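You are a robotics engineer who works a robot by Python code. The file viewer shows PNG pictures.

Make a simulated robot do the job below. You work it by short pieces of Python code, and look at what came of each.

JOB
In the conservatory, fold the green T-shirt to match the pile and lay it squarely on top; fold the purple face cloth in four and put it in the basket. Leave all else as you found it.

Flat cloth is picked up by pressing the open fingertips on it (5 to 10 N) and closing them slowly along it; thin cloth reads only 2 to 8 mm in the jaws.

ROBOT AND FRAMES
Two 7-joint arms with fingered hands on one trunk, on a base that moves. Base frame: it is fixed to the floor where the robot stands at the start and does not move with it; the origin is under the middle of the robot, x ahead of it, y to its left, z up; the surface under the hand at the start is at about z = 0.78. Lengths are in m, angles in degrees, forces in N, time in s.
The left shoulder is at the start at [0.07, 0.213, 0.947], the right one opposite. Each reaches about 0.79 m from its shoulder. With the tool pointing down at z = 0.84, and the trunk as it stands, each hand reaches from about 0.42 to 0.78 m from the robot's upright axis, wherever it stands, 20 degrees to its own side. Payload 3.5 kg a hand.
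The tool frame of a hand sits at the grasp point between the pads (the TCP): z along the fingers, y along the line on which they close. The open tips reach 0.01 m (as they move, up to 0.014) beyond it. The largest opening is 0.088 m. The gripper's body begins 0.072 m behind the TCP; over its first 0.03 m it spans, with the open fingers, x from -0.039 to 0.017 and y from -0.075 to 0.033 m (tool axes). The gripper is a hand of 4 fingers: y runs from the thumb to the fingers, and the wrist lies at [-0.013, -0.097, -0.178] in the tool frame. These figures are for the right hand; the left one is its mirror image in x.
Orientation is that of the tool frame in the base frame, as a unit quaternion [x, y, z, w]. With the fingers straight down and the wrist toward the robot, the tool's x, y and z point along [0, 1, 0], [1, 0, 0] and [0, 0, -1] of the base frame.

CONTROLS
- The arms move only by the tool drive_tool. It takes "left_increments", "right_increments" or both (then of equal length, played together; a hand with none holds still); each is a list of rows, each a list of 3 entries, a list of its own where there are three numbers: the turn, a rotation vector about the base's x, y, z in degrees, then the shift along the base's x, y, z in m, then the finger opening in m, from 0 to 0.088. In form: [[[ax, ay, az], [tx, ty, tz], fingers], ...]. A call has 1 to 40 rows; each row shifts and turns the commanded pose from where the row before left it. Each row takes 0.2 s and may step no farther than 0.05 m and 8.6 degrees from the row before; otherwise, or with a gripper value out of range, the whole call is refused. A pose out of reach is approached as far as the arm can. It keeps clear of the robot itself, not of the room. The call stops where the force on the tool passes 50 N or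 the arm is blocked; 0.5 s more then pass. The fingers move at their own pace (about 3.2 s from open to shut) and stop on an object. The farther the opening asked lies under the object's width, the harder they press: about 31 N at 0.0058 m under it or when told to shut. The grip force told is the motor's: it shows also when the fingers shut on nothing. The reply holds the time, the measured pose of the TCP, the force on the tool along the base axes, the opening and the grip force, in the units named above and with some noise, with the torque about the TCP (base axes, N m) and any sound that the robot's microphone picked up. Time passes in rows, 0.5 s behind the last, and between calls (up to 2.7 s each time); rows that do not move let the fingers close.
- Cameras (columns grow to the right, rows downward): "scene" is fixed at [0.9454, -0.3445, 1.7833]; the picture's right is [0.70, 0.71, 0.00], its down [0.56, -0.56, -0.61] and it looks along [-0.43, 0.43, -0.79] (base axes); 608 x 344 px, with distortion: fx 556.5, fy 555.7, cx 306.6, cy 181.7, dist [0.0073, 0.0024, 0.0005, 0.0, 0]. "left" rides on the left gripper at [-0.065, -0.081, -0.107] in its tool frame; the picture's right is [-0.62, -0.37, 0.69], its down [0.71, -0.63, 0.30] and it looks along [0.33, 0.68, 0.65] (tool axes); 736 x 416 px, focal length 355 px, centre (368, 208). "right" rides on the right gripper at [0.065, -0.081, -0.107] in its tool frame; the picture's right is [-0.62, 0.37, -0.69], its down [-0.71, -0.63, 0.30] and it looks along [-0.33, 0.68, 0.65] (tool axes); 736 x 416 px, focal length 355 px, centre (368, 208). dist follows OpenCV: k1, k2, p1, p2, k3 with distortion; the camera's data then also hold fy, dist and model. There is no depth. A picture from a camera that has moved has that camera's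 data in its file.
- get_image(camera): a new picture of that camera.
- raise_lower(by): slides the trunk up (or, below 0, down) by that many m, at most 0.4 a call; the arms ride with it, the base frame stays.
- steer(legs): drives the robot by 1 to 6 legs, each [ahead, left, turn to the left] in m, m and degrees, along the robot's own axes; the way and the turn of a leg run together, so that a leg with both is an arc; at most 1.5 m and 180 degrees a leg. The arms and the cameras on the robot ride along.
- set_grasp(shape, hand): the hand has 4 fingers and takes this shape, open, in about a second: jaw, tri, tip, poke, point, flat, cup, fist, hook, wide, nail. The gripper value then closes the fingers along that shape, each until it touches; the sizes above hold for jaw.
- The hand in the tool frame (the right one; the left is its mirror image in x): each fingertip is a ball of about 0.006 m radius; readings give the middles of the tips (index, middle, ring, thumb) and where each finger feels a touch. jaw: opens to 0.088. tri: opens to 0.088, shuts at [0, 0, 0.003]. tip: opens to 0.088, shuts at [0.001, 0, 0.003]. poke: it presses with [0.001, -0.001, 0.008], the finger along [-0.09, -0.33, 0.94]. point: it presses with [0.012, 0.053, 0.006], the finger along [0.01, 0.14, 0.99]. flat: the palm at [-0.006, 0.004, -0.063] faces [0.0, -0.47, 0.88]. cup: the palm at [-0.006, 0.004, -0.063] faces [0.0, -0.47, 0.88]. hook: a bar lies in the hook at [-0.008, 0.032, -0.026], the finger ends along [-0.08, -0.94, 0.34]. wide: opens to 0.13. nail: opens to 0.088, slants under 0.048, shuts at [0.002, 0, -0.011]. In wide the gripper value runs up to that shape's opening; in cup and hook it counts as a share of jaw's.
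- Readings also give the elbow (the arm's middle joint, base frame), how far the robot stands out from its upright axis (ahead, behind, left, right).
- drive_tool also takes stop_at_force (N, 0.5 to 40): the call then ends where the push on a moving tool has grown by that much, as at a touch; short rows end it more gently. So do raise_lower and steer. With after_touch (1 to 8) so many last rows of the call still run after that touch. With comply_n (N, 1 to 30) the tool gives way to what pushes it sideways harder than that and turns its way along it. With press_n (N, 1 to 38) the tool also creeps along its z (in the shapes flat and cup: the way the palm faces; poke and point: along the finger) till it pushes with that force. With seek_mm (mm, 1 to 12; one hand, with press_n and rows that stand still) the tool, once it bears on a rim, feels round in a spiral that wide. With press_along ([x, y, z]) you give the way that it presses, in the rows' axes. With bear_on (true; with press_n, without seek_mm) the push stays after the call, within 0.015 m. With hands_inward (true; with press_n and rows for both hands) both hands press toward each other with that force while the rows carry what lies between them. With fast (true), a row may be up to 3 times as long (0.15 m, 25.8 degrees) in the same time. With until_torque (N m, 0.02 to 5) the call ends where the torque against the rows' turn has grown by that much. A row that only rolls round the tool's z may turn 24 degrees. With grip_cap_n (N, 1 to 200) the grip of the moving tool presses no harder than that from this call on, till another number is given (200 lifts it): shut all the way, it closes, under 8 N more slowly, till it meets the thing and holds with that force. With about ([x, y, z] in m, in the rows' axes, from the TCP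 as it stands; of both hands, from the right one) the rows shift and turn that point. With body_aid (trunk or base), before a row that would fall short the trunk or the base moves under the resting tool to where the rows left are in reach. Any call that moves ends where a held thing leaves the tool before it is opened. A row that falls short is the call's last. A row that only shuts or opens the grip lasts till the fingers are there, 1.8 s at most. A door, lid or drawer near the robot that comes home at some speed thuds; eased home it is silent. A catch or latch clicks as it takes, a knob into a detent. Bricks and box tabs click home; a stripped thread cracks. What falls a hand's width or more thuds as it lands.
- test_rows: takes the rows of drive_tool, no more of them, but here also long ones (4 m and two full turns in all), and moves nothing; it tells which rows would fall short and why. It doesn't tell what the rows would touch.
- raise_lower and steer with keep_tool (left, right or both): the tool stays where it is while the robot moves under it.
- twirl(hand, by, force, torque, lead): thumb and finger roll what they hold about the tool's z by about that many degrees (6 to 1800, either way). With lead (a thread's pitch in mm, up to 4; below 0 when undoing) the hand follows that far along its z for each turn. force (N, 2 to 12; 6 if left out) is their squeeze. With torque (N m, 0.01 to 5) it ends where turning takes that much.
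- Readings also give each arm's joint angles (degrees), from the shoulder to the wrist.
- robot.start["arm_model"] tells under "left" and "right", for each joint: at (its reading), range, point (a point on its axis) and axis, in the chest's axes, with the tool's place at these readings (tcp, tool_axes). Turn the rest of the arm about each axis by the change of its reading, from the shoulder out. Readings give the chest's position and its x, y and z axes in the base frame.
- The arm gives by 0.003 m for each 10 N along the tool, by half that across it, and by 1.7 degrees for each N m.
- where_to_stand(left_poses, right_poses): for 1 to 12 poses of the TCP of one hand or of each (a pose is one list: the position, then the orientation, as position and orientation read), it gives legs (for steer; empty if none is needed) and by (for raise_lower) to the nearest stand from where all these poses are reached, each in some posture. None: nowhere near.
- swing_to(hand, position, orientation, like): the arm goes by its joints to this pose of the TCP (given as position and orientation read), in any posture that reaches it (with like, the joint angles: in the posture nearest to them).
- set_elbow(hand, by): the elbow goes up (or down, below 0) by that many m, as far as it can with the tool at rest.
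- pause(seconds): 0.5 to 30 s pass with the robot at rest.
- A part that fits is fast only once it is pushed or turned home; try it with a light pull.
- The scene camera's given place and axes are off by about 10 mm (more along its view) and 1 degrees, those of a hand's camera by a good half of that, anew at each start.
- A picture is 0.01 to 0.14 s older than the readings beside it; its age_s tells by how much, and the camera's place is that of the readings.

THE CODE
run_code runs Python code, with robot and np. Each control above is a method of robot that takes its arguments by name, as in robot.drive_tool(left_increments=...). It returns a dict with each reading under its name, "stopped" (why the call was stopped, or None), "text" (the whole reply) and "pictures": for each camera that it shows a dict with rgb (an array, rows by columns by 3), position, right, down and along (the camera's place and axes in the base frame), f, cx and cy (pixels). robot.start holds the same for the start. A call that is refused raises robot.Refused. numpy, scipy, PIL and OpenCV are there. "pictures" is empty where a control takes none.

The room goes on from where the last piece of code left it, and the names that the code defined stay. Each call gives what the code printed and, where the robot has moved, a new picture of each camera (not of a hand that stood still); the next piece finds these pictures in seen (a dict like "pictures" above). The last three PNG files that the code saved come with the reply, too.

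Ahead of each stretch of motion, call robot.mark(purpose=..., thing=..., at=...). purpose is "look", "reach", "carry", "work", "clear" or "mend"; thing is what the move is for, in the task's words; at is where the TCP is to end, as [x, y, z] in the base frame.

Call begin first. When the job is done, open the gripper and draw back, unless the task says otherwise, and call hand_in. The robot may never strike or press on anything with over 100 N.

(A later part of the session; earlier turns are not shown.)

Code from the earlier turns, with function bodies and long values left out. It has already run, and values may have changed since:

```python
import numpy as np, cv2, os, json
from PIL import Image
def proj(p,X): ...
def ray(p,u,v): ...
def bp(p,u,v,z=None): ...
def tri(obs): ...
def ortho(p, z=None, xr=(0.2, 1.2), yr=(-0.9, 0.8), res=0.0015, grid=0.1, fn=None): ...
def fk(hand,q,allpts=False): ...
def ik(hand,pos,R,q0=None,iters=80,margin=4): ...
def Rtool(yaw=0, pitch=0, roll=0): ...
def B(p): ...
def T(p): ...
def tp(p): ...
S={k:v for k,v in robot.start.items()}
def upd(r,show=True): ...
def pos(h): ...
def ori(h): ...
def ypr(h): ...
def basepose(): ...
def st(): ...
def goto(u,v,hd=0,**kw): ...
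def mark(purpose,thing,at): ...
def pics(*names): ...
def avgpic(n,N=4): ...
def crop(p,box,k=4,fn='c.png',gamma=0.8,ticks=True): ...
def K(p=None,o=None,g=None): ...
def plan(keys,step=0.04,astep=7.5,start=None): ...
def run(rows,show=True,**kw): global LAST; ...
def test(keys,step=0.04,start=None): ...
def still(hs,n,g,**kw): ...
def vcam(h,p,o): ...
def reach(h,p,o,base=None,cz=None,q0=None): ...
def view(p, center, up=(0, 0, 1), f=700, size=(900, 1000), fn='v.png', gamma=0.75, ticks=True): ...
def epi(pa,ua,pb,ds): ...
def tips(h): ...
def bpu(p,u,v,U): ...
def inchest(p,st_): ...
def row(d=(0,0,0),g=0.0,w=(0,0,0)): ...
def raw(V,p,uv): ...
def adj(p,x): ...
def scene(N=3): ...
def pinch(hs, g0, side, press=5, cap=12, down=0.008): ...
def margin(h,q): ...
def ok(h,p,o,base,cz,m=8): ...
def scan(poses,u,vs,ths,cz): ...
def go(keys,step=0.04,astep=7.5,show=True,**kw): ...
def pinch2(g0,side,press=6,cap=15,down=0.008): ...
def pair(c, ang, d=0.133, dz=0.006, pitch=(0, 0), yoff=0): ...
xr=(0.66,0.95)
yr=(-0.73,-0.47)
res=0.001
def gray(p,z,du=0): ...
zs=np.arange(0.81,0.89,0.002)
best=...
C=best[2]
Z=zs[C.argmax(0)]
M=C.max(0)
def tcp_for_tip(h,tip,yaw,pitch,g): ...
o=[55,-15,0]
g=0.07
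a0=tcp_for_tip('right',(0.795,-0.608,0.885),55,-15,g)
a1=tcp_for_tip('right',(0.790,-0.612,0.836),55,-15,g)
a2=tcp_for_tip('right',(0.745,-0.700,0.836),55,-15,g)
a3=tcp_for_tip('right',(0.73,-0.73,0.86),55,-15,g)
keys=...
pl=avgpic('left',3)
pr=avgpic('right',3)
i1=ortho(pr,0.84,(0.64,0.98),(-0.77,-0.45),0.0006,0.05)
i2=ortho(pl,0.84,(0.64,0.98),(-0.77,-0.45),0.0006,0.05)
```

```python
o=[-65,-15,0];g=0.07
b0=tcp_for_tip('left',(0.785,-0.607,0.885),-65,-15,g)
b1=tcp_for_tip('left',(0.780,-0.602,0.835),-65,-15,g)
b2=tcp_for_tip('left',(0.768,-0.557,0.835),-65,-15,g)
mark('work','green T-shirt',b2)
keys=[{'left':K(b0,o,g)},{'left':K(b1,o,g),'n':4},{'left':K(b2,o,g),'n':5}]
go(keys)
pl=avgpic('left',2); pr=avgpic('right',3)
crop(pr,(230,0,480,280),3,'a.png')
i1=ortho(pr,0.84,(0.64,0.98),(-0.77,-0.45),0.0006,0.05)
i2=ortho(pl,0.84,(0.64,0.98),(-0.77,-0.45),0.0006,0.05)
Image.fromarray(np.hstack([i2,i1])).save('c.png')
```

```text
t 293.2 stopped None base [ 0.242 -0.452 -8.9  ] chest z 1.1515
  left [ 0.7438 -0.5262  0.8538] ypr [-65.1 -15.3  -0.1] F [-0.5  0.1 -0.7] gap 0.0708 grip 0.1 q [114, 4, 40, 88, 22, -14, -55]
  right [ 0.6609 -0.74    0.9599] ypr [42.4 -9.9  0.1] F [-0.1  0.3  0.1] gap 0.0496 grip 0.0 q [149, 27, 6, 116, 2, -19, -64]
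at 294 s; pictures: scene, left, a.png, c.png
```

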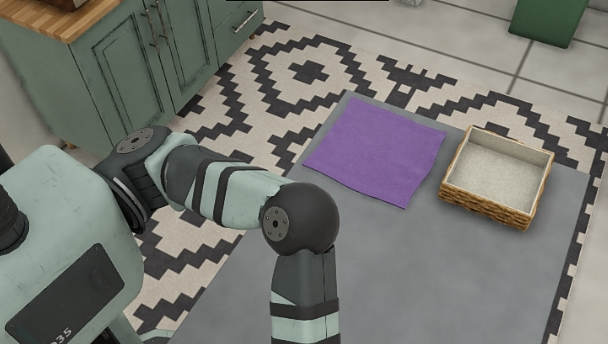

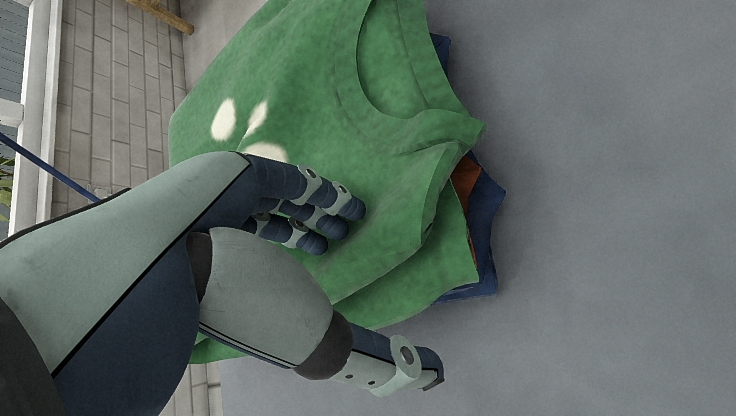

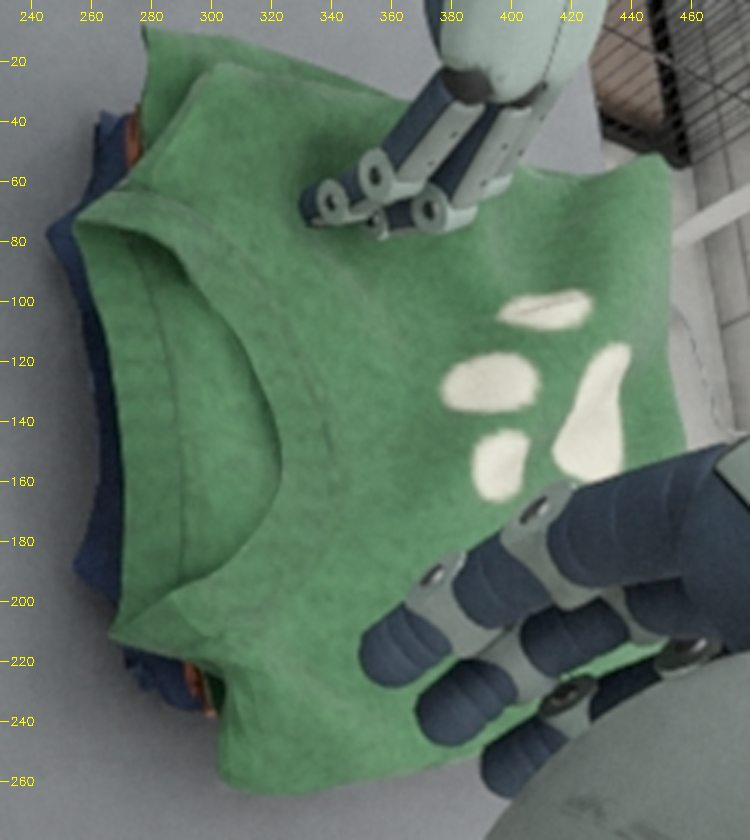

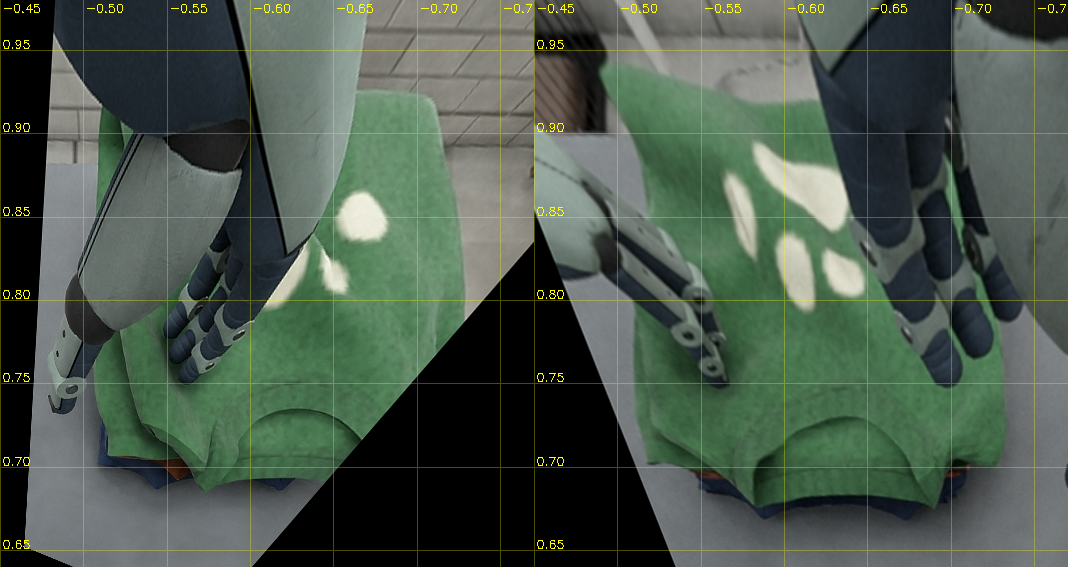

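```python
p=pos('left')
go([{'left':K(p+[0,0.002,-0.006],o,g),'n':2},{'left':K(p+[-0.002,0.027,-0.006],o,g),'n':5}])
def look2(z=0.84):
    global pl,pr
    pl=avgpic('left',2); pr=avgpic('right',3)
    crop(pr,(230,0,480,280),3,'a.png')
    i1=ortho(pr,z,(0.64,0.98),(-0.77,-0.45),0.0006,0.05)
    i2=ortho(pl,z,(0.64,0.98),(-0.77,-0.45),0.0006,0.05)
    Image.fromarray(np.hstack([i2,i1])).save('c.png')
look2()
```

```text
t 296.4 stopped None base [ 0.242 -0.452 -8.9  ] chest z 1.1516
  left [ 0.7426 -0.499   0.8469] ypr [-65.  -14.9  -0.2] F [-0.7 -0.1  0.6] gap 0.071 grip 0.0 q [114, 8, 38, 92, 20, -12, -57]
  right [ 0.6607 -0.7397  0.9599] ypr [42.4 -9.9  0.1] F [-0.1  0.3  0.3] gap 0.0496 grip 0.1 q [149, 27, 6, 116, 2, -19, -64]
at 297 s; pictures: scene, left, a.png, c.png
```

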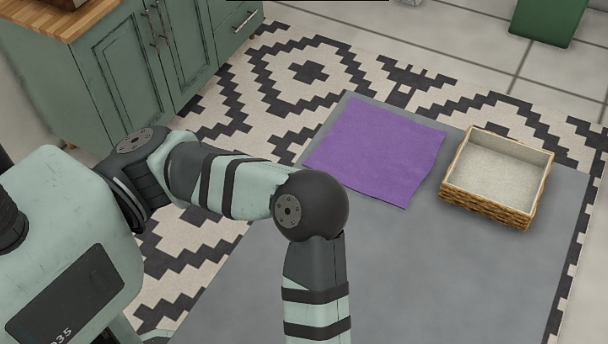

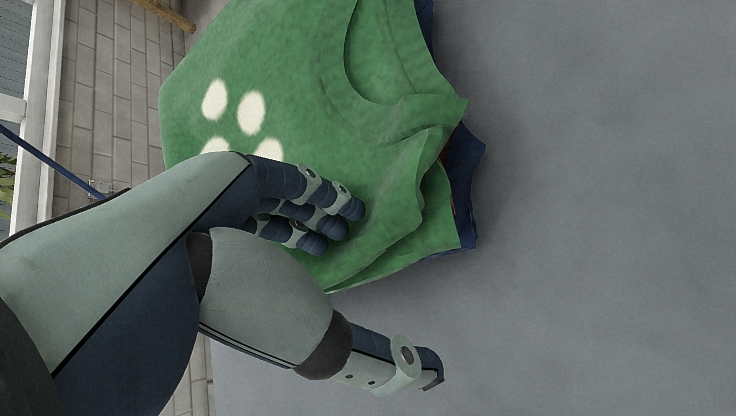

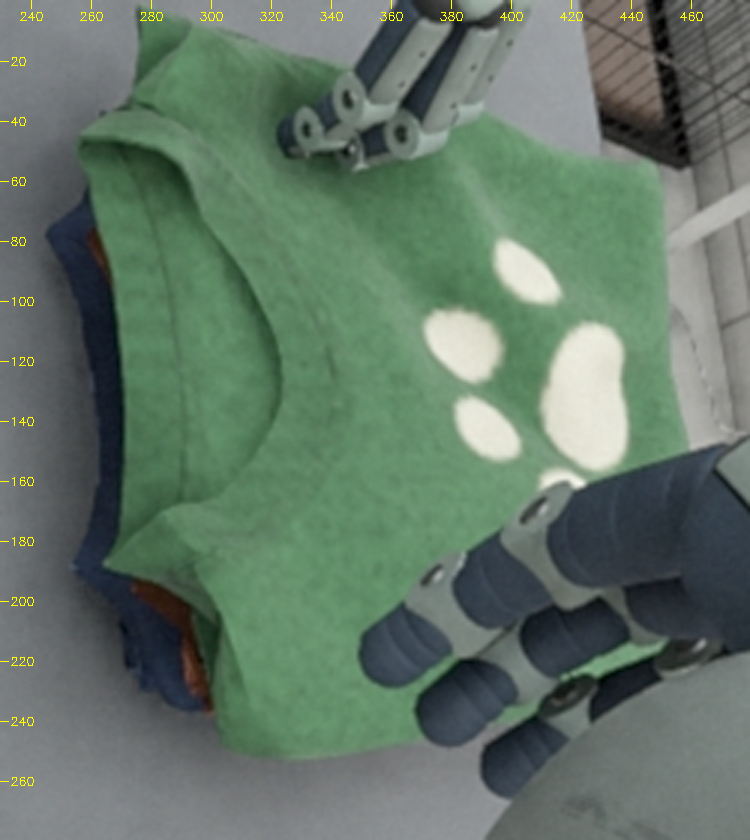

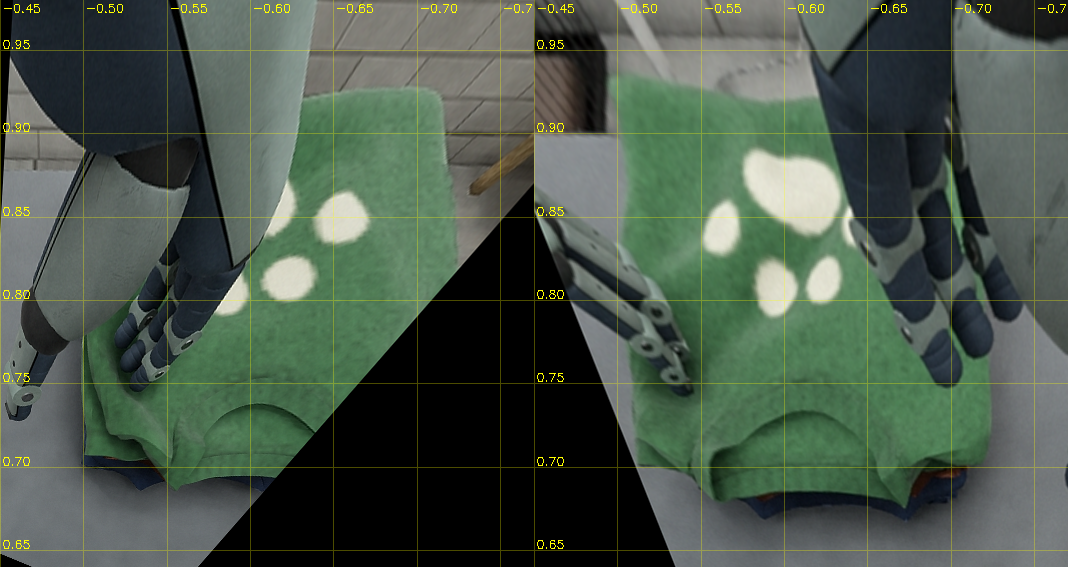

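```python
p=pos('left')
mark('clear','green T-shirt',(0.68,-0.46,0.96))
go([{'left':K(p+[-0.001,0.002,0.03],o,g),'n':2},{'left':K((0.68,-0.46,0.96),[-50,-10,0],0.05)}])
look2()
crop(pl,(240,0,540,260),4,'b.png')
```

```text
t 298.6 stopped None base [ 0.242 -0.452 -8.9  ] chest z 1.1521
  left [ 0.6795 -0.459   0.9611] ypr [-49.9  -9.6   0.3] F [-0.6  0.1 -0.5] gap 0.0501 grip 0.0 q [137, 21, 43, 121, 30, -2, -36]
  right [ 0.6603 -0.7392  0.9602] ypr [42.4 -9.9  0.1] F [-0.3  0.2  0.2] gap 0.0496 grip 0.0 q [149, 27, 6, 116, 2, -19, -64]
at 299 s; pictures: scene, left, a.png, c.png, b.png
```

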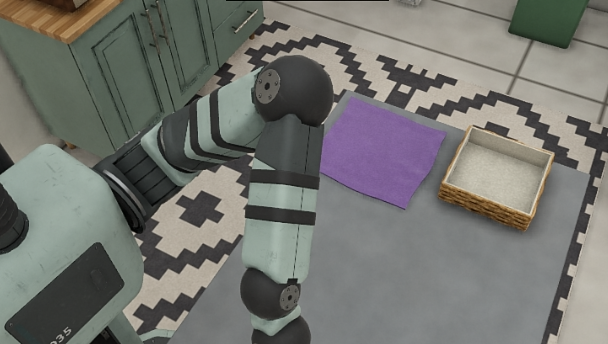

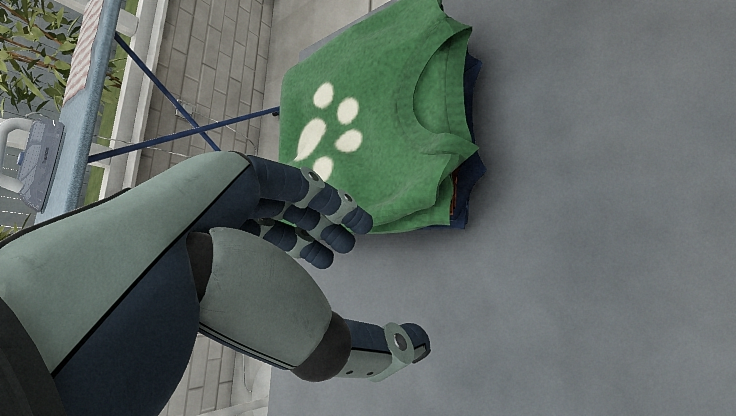

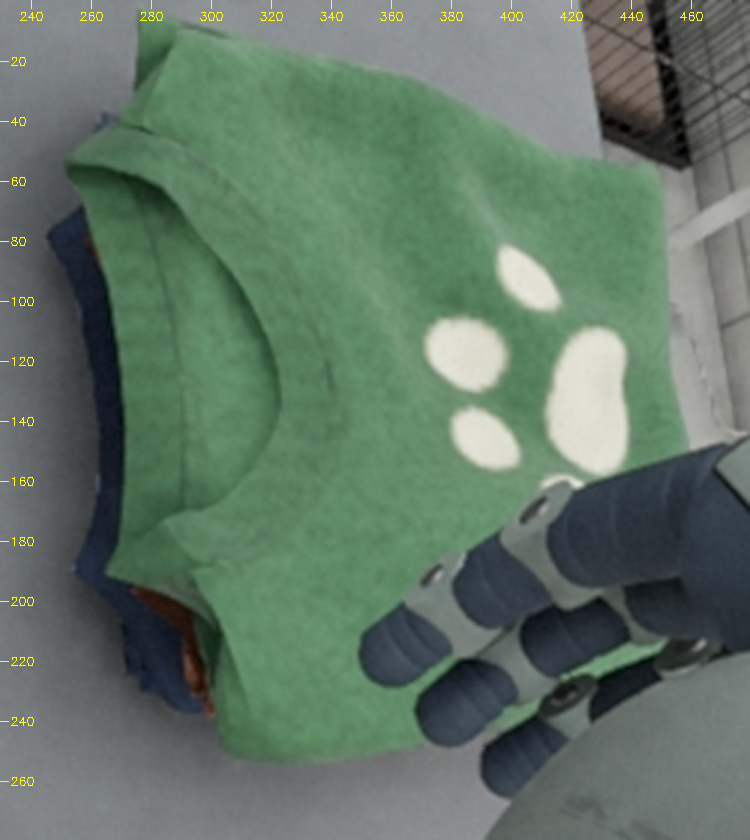

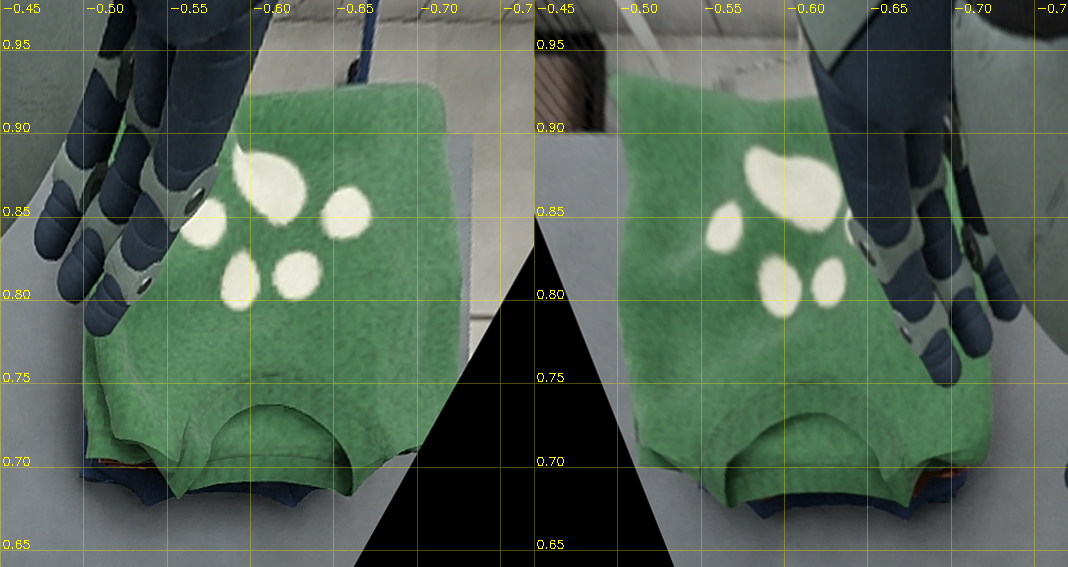

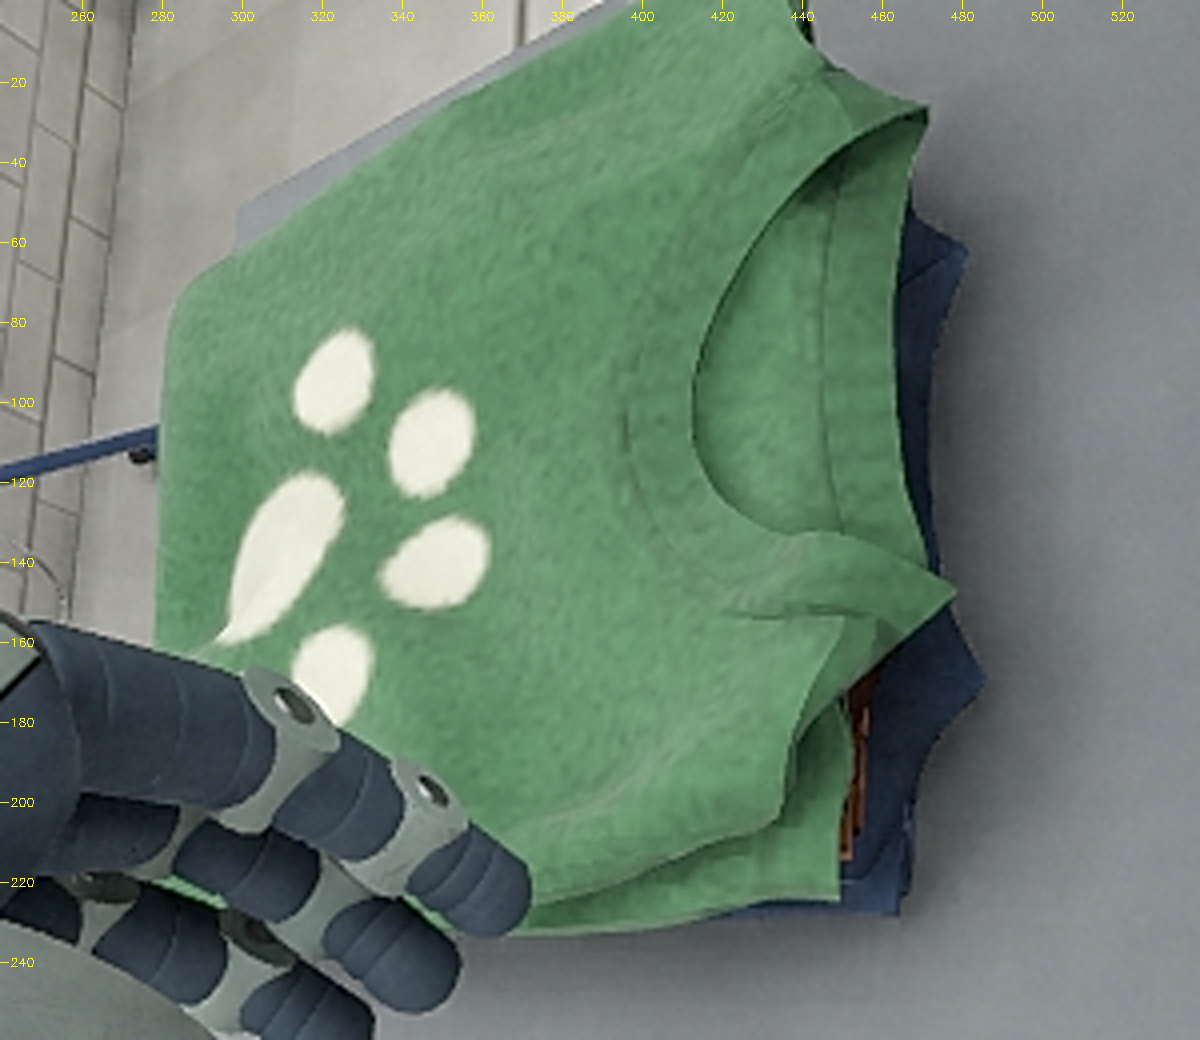

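```python
ps=scene(6)
ortho(ps,0.783,(0.33,1.0),(-0.02,0.48),0.0007,0.05,'a.png')
ortho(ps,0.855,(0.6,1.0),(0.05,0.48),0.0006,0.05,'b.png')
for uv in [(263,22),(205,80),(120,150)]: print(bp(ps,*uv,0.05))
print(bp(ps,70,42,0.9),bp(ps,560,48,0))
```

```text
[-0.49303789  1.35601605  0.05      ]
[-0.5107456   0.86490496  0.05      ]
[-0.58231203  0.35218492  0.05      ]
[-0.25009227  0.10451119  0.9       ] [0.87382283 1.91700647 0.        ]
at 299 s; pictures: a.png, b.png
```

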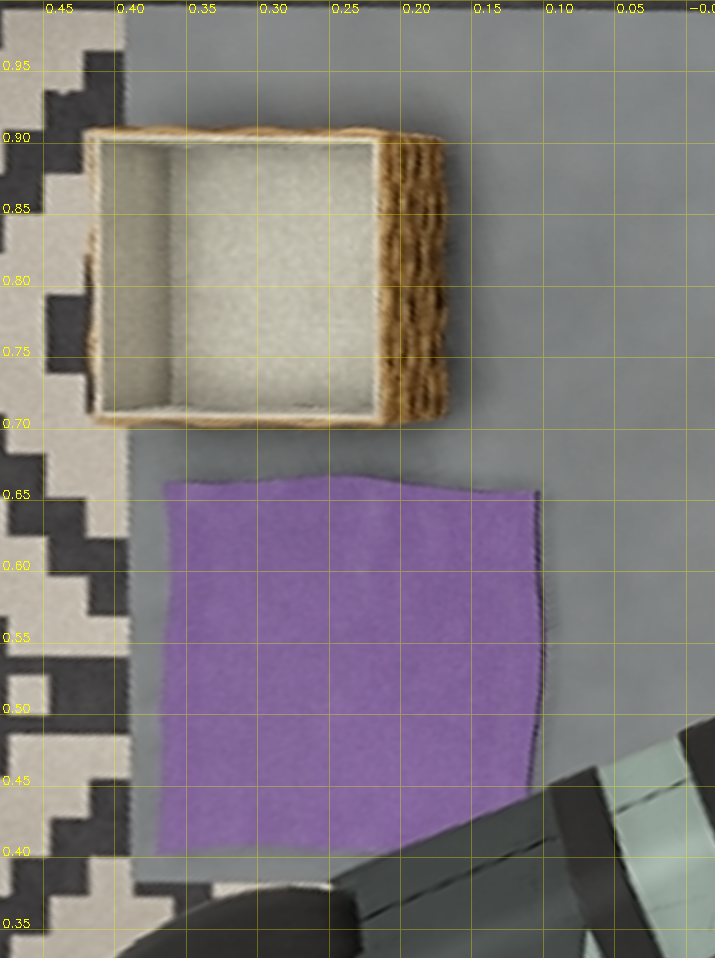

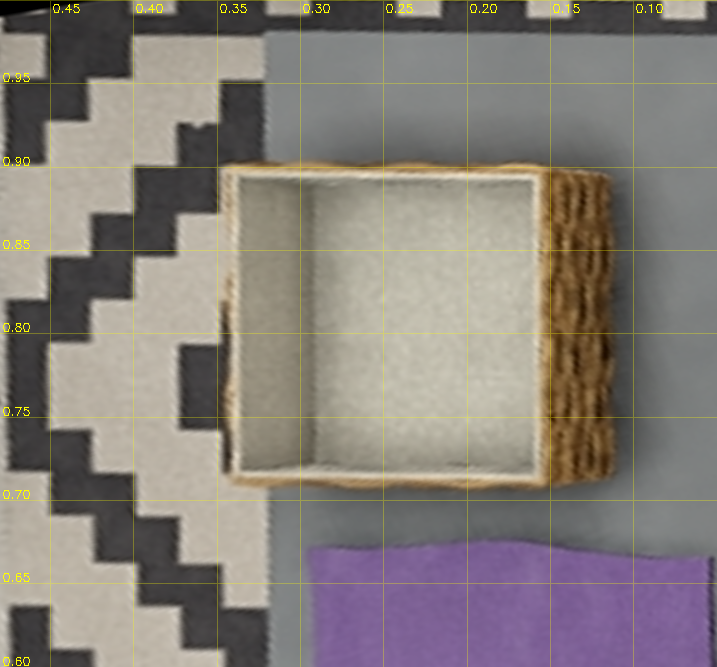

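```python
print({k:S[k] for k in S if 'stand' in k or 'out' in k})
P1=[('left',(0.645,0.343,0.79),[-8,8,0]),('right',(0.64,0.125,0.795),[8,8,0]),
    ('left',(0.535,0.343,0.90),[-8,20,0]),('right',(0.535,0.125,0.90),[8,20,0]),
    ('left',(0.42,0.345,0.80),[-8,35,0]),('right',(0.42,0.128,0.805),[8,35,0]),
    ('right',(0.47,0.35,0.795),[90,5,0]),('right',(0.47,0.125,0.805),[90,30,0]),
    ('left',(0.47,0.12,0.79),[-90,5,0]),('left',(0.47,0.35,0.80),[-90,35,0])]
import time;t0=time.time()
for cz in (1.152,1.22):
  for u in (-0.08,-0.03,0.02,0.07):
    print(cz,u,end=''); scan(P1,u,[0.235],[0],cz)
print(time.time()-t0)
```

```text
{'stands out': [0.52, 0.26, 0.37, 0.41], "right joints allow a turn about the tool's z of": [170.0, -160.0], "left joints allow a turn about the tool's z of": [160.0, -80.0], 'left hand out of reach, approached as far as the arm can': 'row 5 (row 5: joint 4, 5 at its end (1 is at the shoulder); short by 0.005 m and 1.0 degrees)'}
1.152 -0.08  th 0 +0.23:++++++++++
1.152 -0.03  th 0 +0.23:++++++++++
1.152 0.02  th 0 +0.23:++++++++++
1.152 0.07  th 0 +0.23:++++--++++
1.22 -0.08  th 0 +0.23:--++++-+--
1.22 -0.03  th 0 +0.23:++++++++++
1.22 0.02  th 0 +0.23:++++++++++
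1.22 0.07  th 0 +0.23:++++--++++
0.38875508308410645
at 299 s; pictures: none, as the robot has not moved
```

```python
mark('reach','purple face cloth',(0.434,0.296,0.96))
goto(0.0,0.235,0)
ps=scene(4); pl=avgpic('left',3); pr=avgpic('right',3)
ims=[ortho(p,0.783,(0.35,0.75),(0.05,0.42),0.0009,0.05) for p in (ps,pl,pr)]
Image.fromarray(np.hstack(ims)).save('a.png')
```

```text
t 302.7 stopped None base [-0.005  0.232 -0.7  ] chest z 1.1522
  left [0.4338 0.2895 0.9608] ypr [-41.9  -9.8   0.3] F [-0.2  0.2 -0.6] gap 0.0503 grip 0.0 q [137, 21, 43, 121, 30, -2, -36]
  right [0.4543 0.0095 0.959 ] ypr [50.4 -9.9  0.2] F [-0.1 -0.1  0.2] gap 0.0496 grip 0.0 q [149, 27, 6, 116, 2, -19, -64]
at 303 s; pictures: scene, right, left, a.png
```

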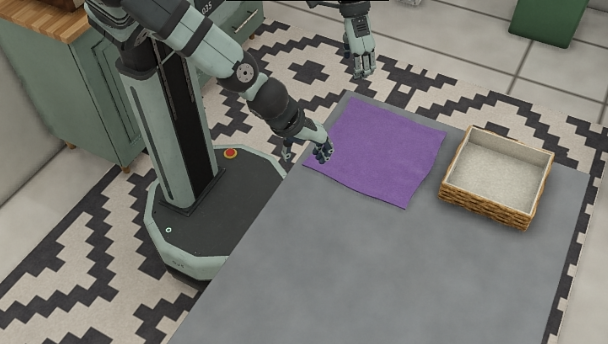

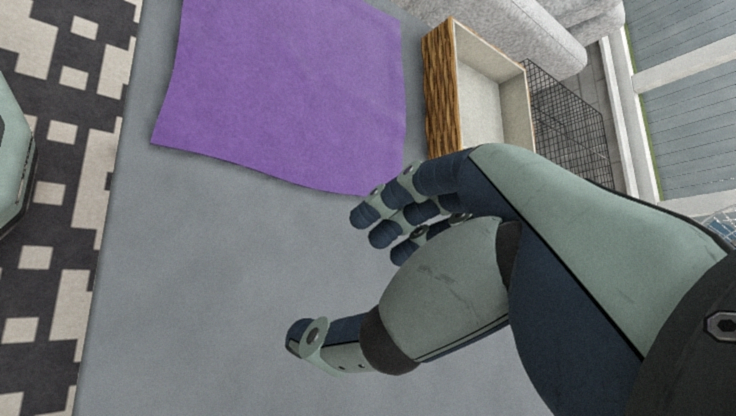

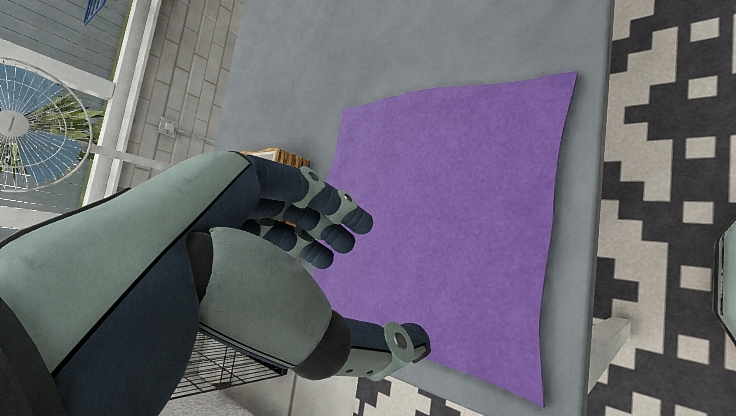

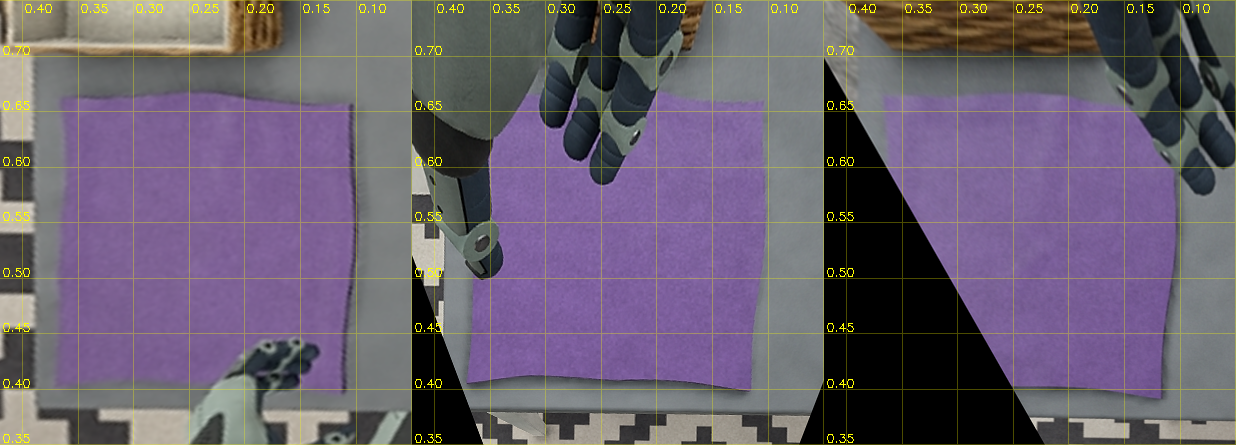

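```python
g=0.034
mark('reach','purple face cloth',(0.650,0.338,0.80))
keys=[{'left':K((0.60,0.335,0.87),[-8,-4,0],g),'right':K((0.60,0.115,0.875),[10,-4,0],g)},
      {'left':K((0.648,0.338,0.812),[0,-3,0],g),'right':K((0.644,0.130,0.817),[0,-3,0],g),'n':4}]
go(keys)
ps=scene(4); pl=avgpic('left',3); pr=avgpic('right',3)
def drawtips(im,xr,yr,res,hs=('left','right')):
    for h in hs:
        for t in tips(h): cv2.circle(im,(int((yr[1]-t[1])/res),int((xr[1]-t[0])/res)),int(0.006/res),(255,0,0),1)
    return im
xr=(0.55,0.75);yr=(0.06,0.40)
ims=[drawtips(ortho(p,0.783,xr,yr,0.0005,0.05),xr,yr,0.0005) for p in (pl,pr)]
Image.fromarray(np.vstack(ims)).save('a.png')
crop(ps,(300,60,480,220),5,'b.png')
```

```text
t 306.1 stopped None base [-0.005  0.233 -0.7  ] chest z 1.1522
  left [0.6486 0.3392 0.8113] ypr [-0.2 -2.9  0.1] F [-0.  -0.1 -0.2] gap 0.0343 grip 0.1 q [101, 5, 34, 65, 30, 2, -18]
  right [0.643  0.1324 0.8174] ypr [ 0.1 -3.2  0.1] F [-0.   0.2  0.4] gap 0.0339 grip 0.0 q [105, -2, 24, 66, 22, -3, -8]
at 306 s; pictures: scene, right, left, a.png, b.png
```

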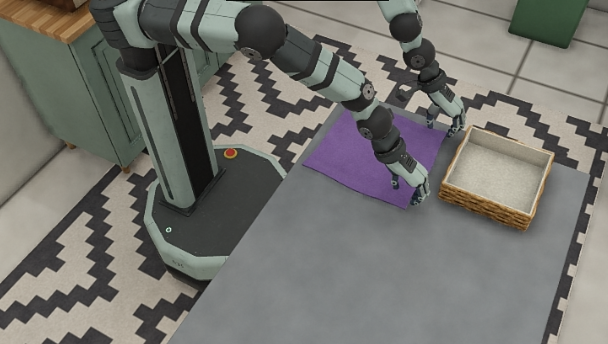

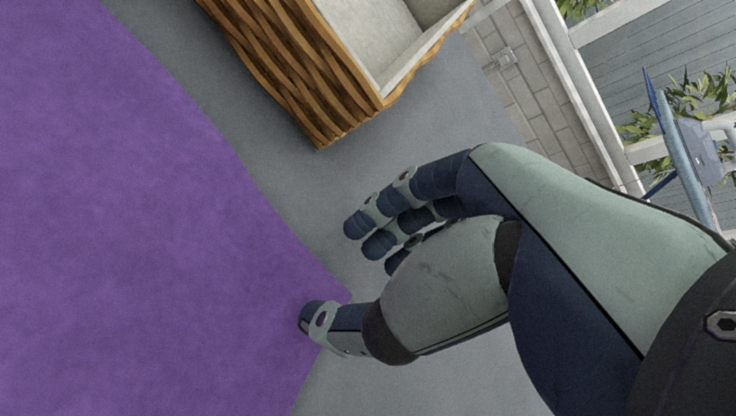

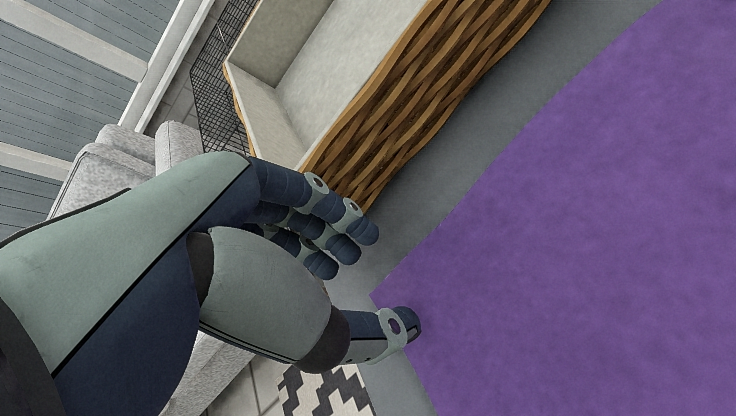

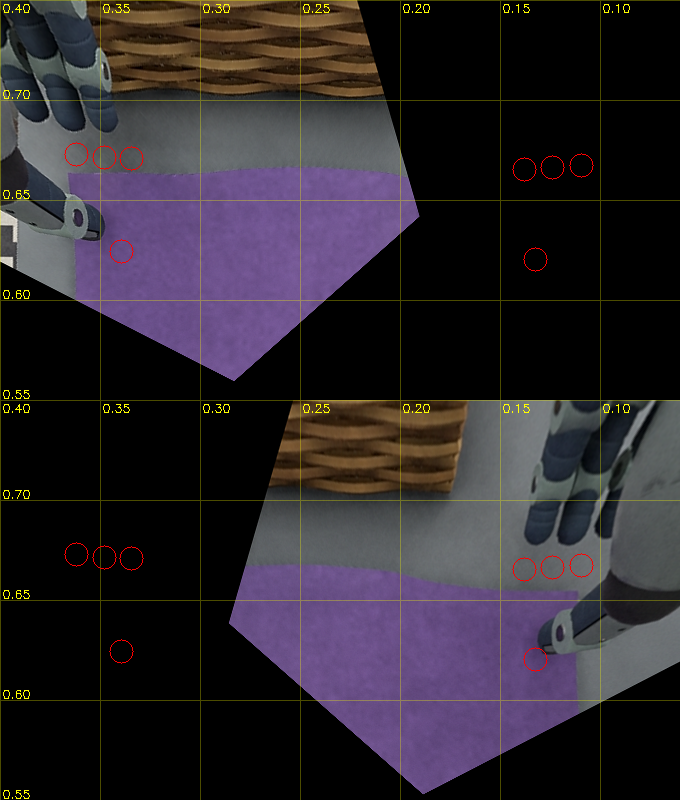

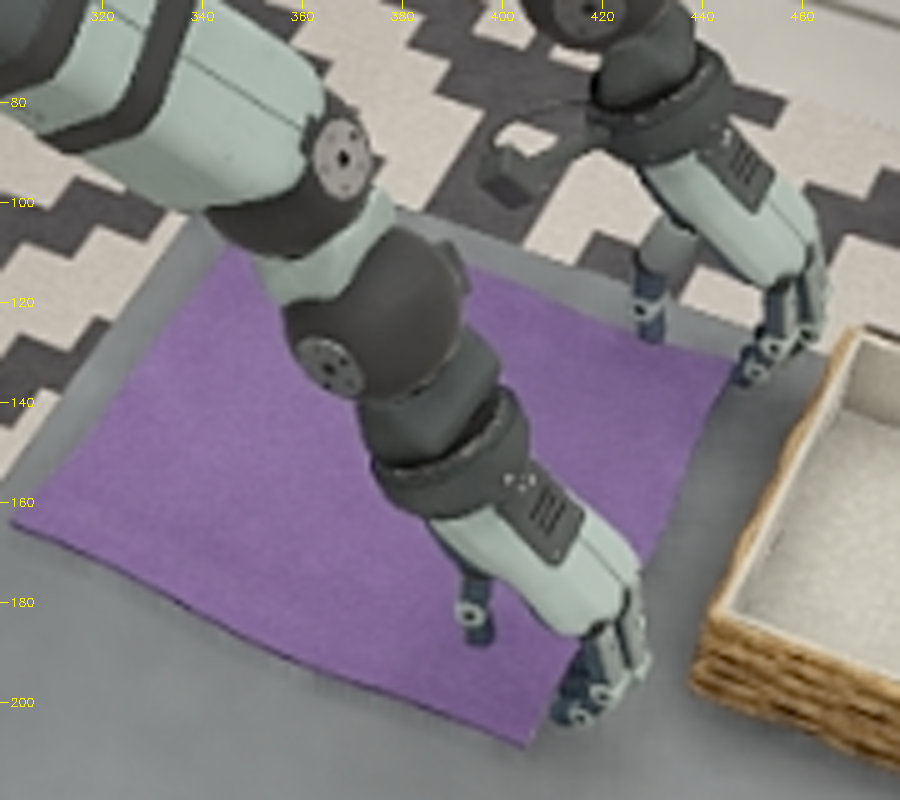

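```python
go([{'left':K((0.650,0.338,0.798),[0,-3,0],g),'right':K((0.644,0.133,0.804),[0,-3,0],g),'n':2}],show=False)
pinch2({'left':g,'right':g},{'left':-1,'right':-1},press=6,cap=14)
pl=avgpic('left',2); pr=avgpic('right',2); ps=scene(3)
crop(ps,(300,60,480,220),5,'b.png')
```

```text
t 310.3 stopped None base [-0.005  0.233 -0.7  ] chest z 1.1523
  left [0.6359 0.3371 0.7863] ypr [ 0.4 -2.6 -0.2] F [ 2.2 -1.3  6.4] gap 0.0094 grip 15.0 q [98, 5, 34, 66, 29, 6, -16]
  right [0.6308 0.1334 0.7926] ypr [ 0.  -2.3 -0.1] F [2.7 0.6 6.6] gap 0.009 grip 13.6 q [102, -3, 23, 68, 22, 2, -6]
left [[-0.0037, 0.0104, 0.0031], [0.0093, 0.0092, 0.0028], [0.0229, 0.0063, -0.0005], [-0.0012, -0.0035, -0.001]]
right [[0.0056, 0.011, 0.0028], [-0.0091, 0.0103, 0.0028], [-0.024, 0.0071, 0.0011], [0.0011, -0.003, 0.0002]]
at 310 s; pictures: scene, right, left, b.png
```

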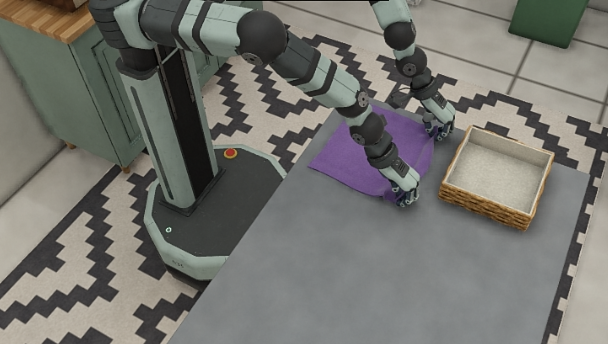

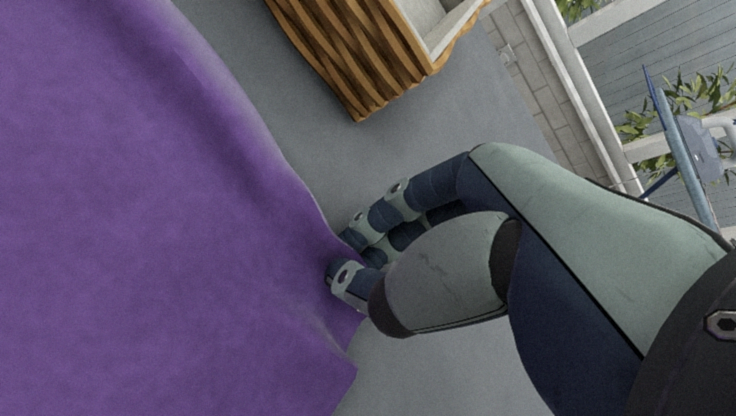

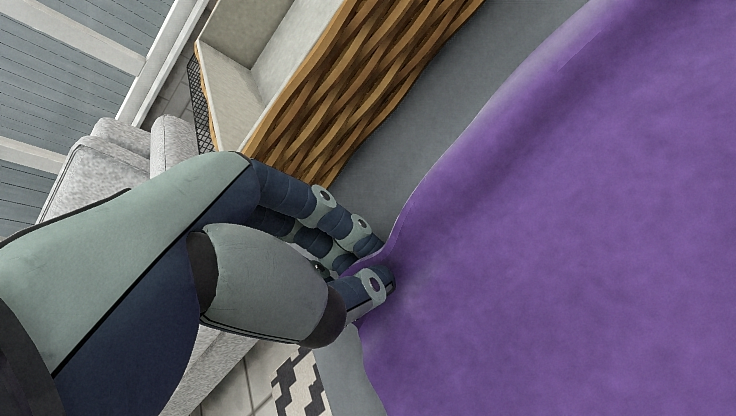

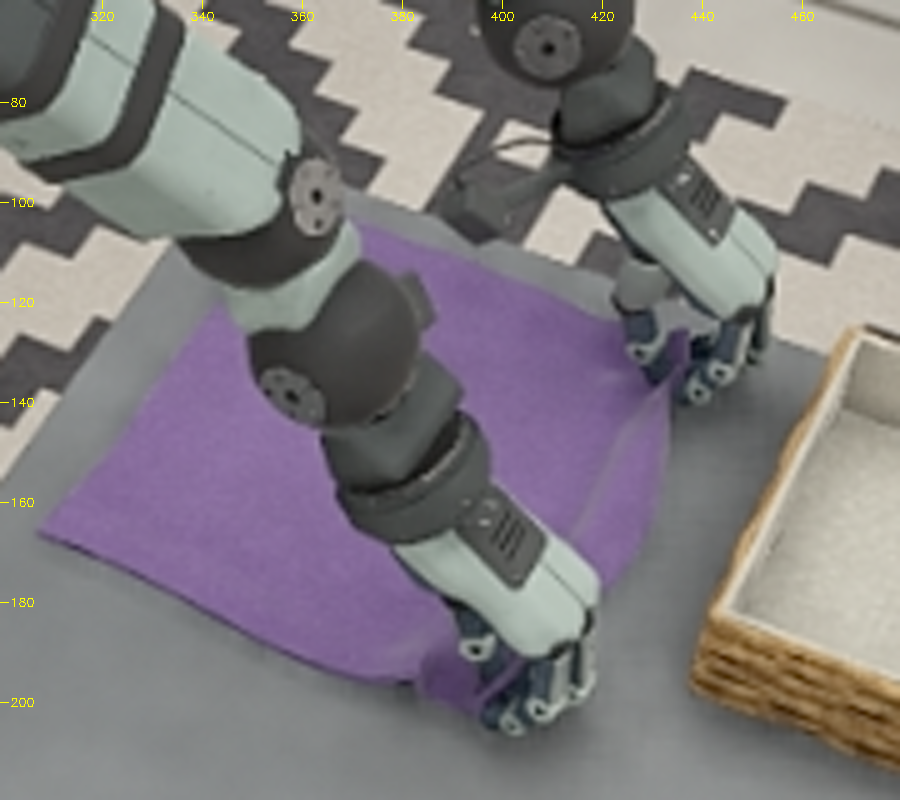

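```python
ps=scene(6)
xr=(0.36,0.72);yr=(0.05,0.42)
im=ortho(ps,0.783,xr,yr,0.0005,0.05,'a.png')
crop(pr,(240,180,480,416),4,'b.png'); crop(pl,(280,170,480,400),4,'c.png')
```

```text
at 310 s; pictures: a.png, b.png, c.png
```

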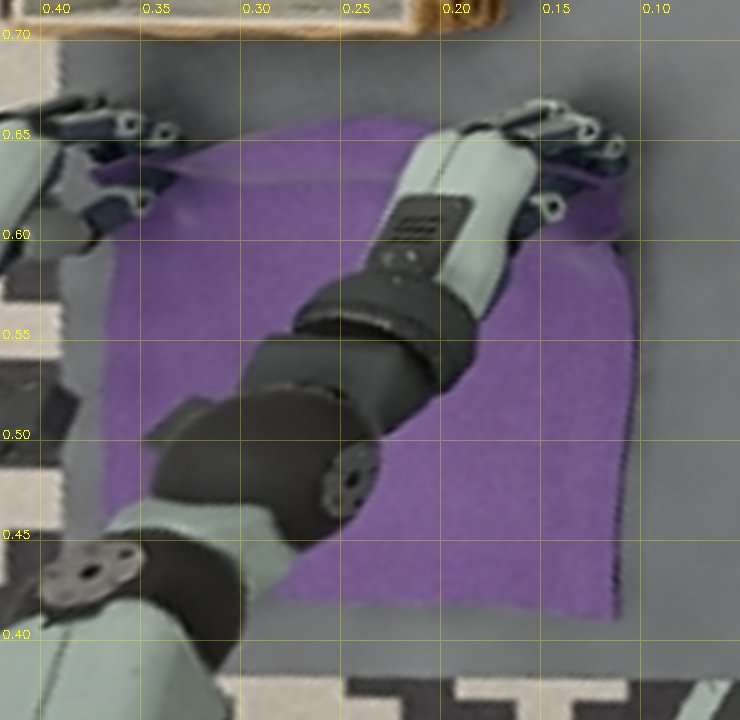

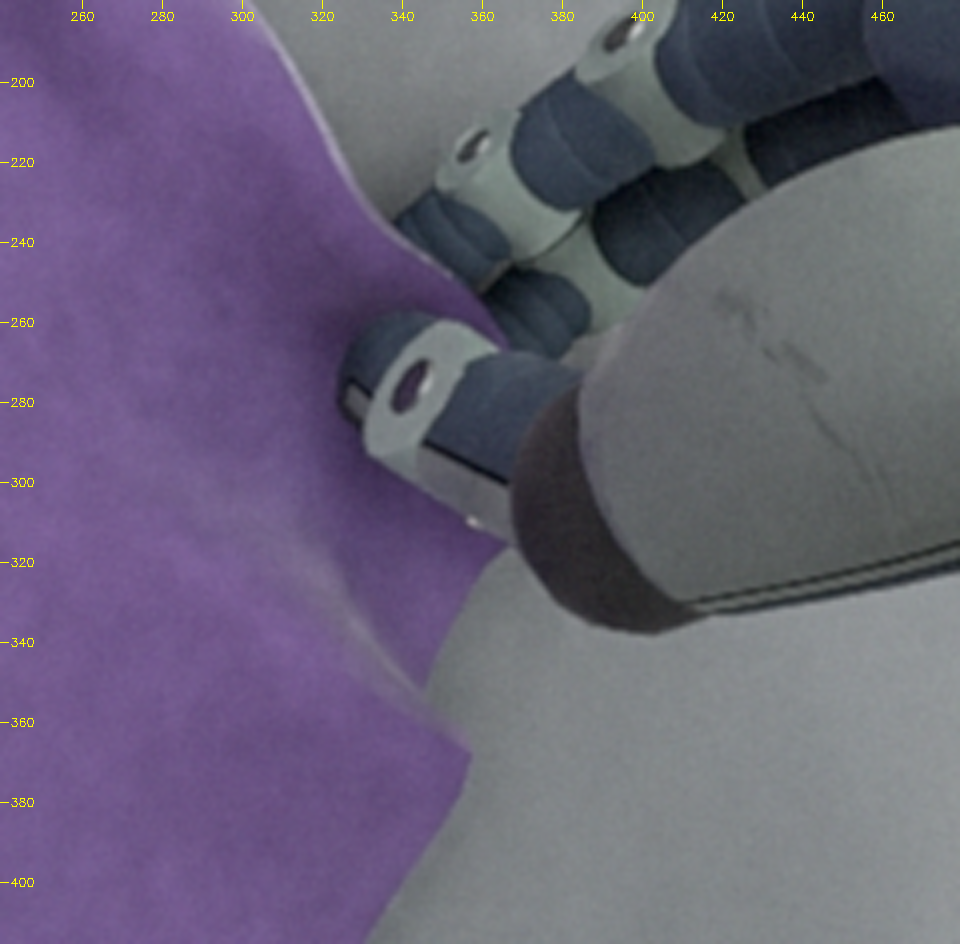

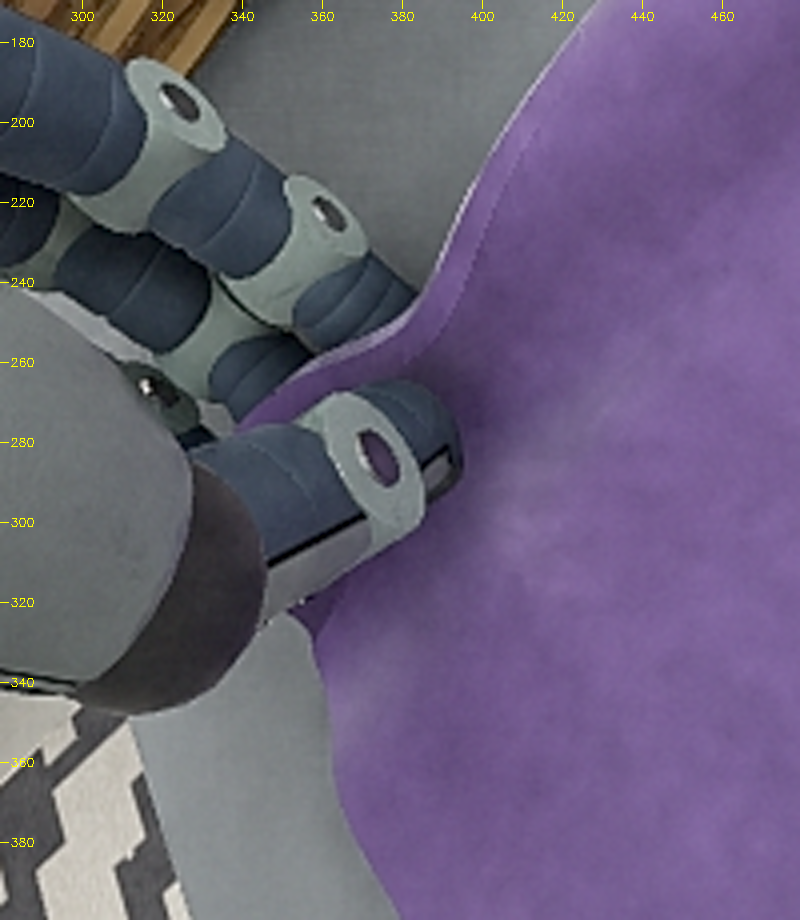

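```python
mark('work','purple face cloth',(0.44,0.342,0.795))
def two(u,z,pt,dv=0,g=0.0,n=None,du=0.005):
    k={'left':K((u,0.337+dv,z),[0,pt,0],g),'right':K((u-du,0.133+dv,z+0.006),[0,pt,0],g)}
    if n: k['n']=n
    return k
keys=[two(0.630,0.812,0,0,n=3),two(0.600,0.852,8,0.001,n=3),two(0.540,0.872,18,0.003,n=4),two(0.475,0.850,28,0.005,n=4),two(0.448,0.818,35,0.005,n=4)]
go(keys)
ps=scene(4); pl=avgpic('left',2); pr=avgpic('right',2)
crop(ps,(270,60,470,220),5,'b.png')
```

```text
t 317.7 stopped None base [-0.005  0.233 -0.7  ] chest z 1.1523
  left [0.4453 0.3425 0.8143] ypr [-0.2 34.2  0.2] F [ 0.2 -0.9  1.2] gap 0.0048 grip 14.2 q [80, 26, 52, 123, 48, 101, -9]
  right [0.4401 0.1366 0.8197] ypr [-0.1 34.5 -0. ] F [-0.1  0.3  0. ] gap 0.0062 grip 13.6 q [77, 25, 58, 123, 49, 102, -13]
at 318 s; pictures: scene, right, left, b.png
```

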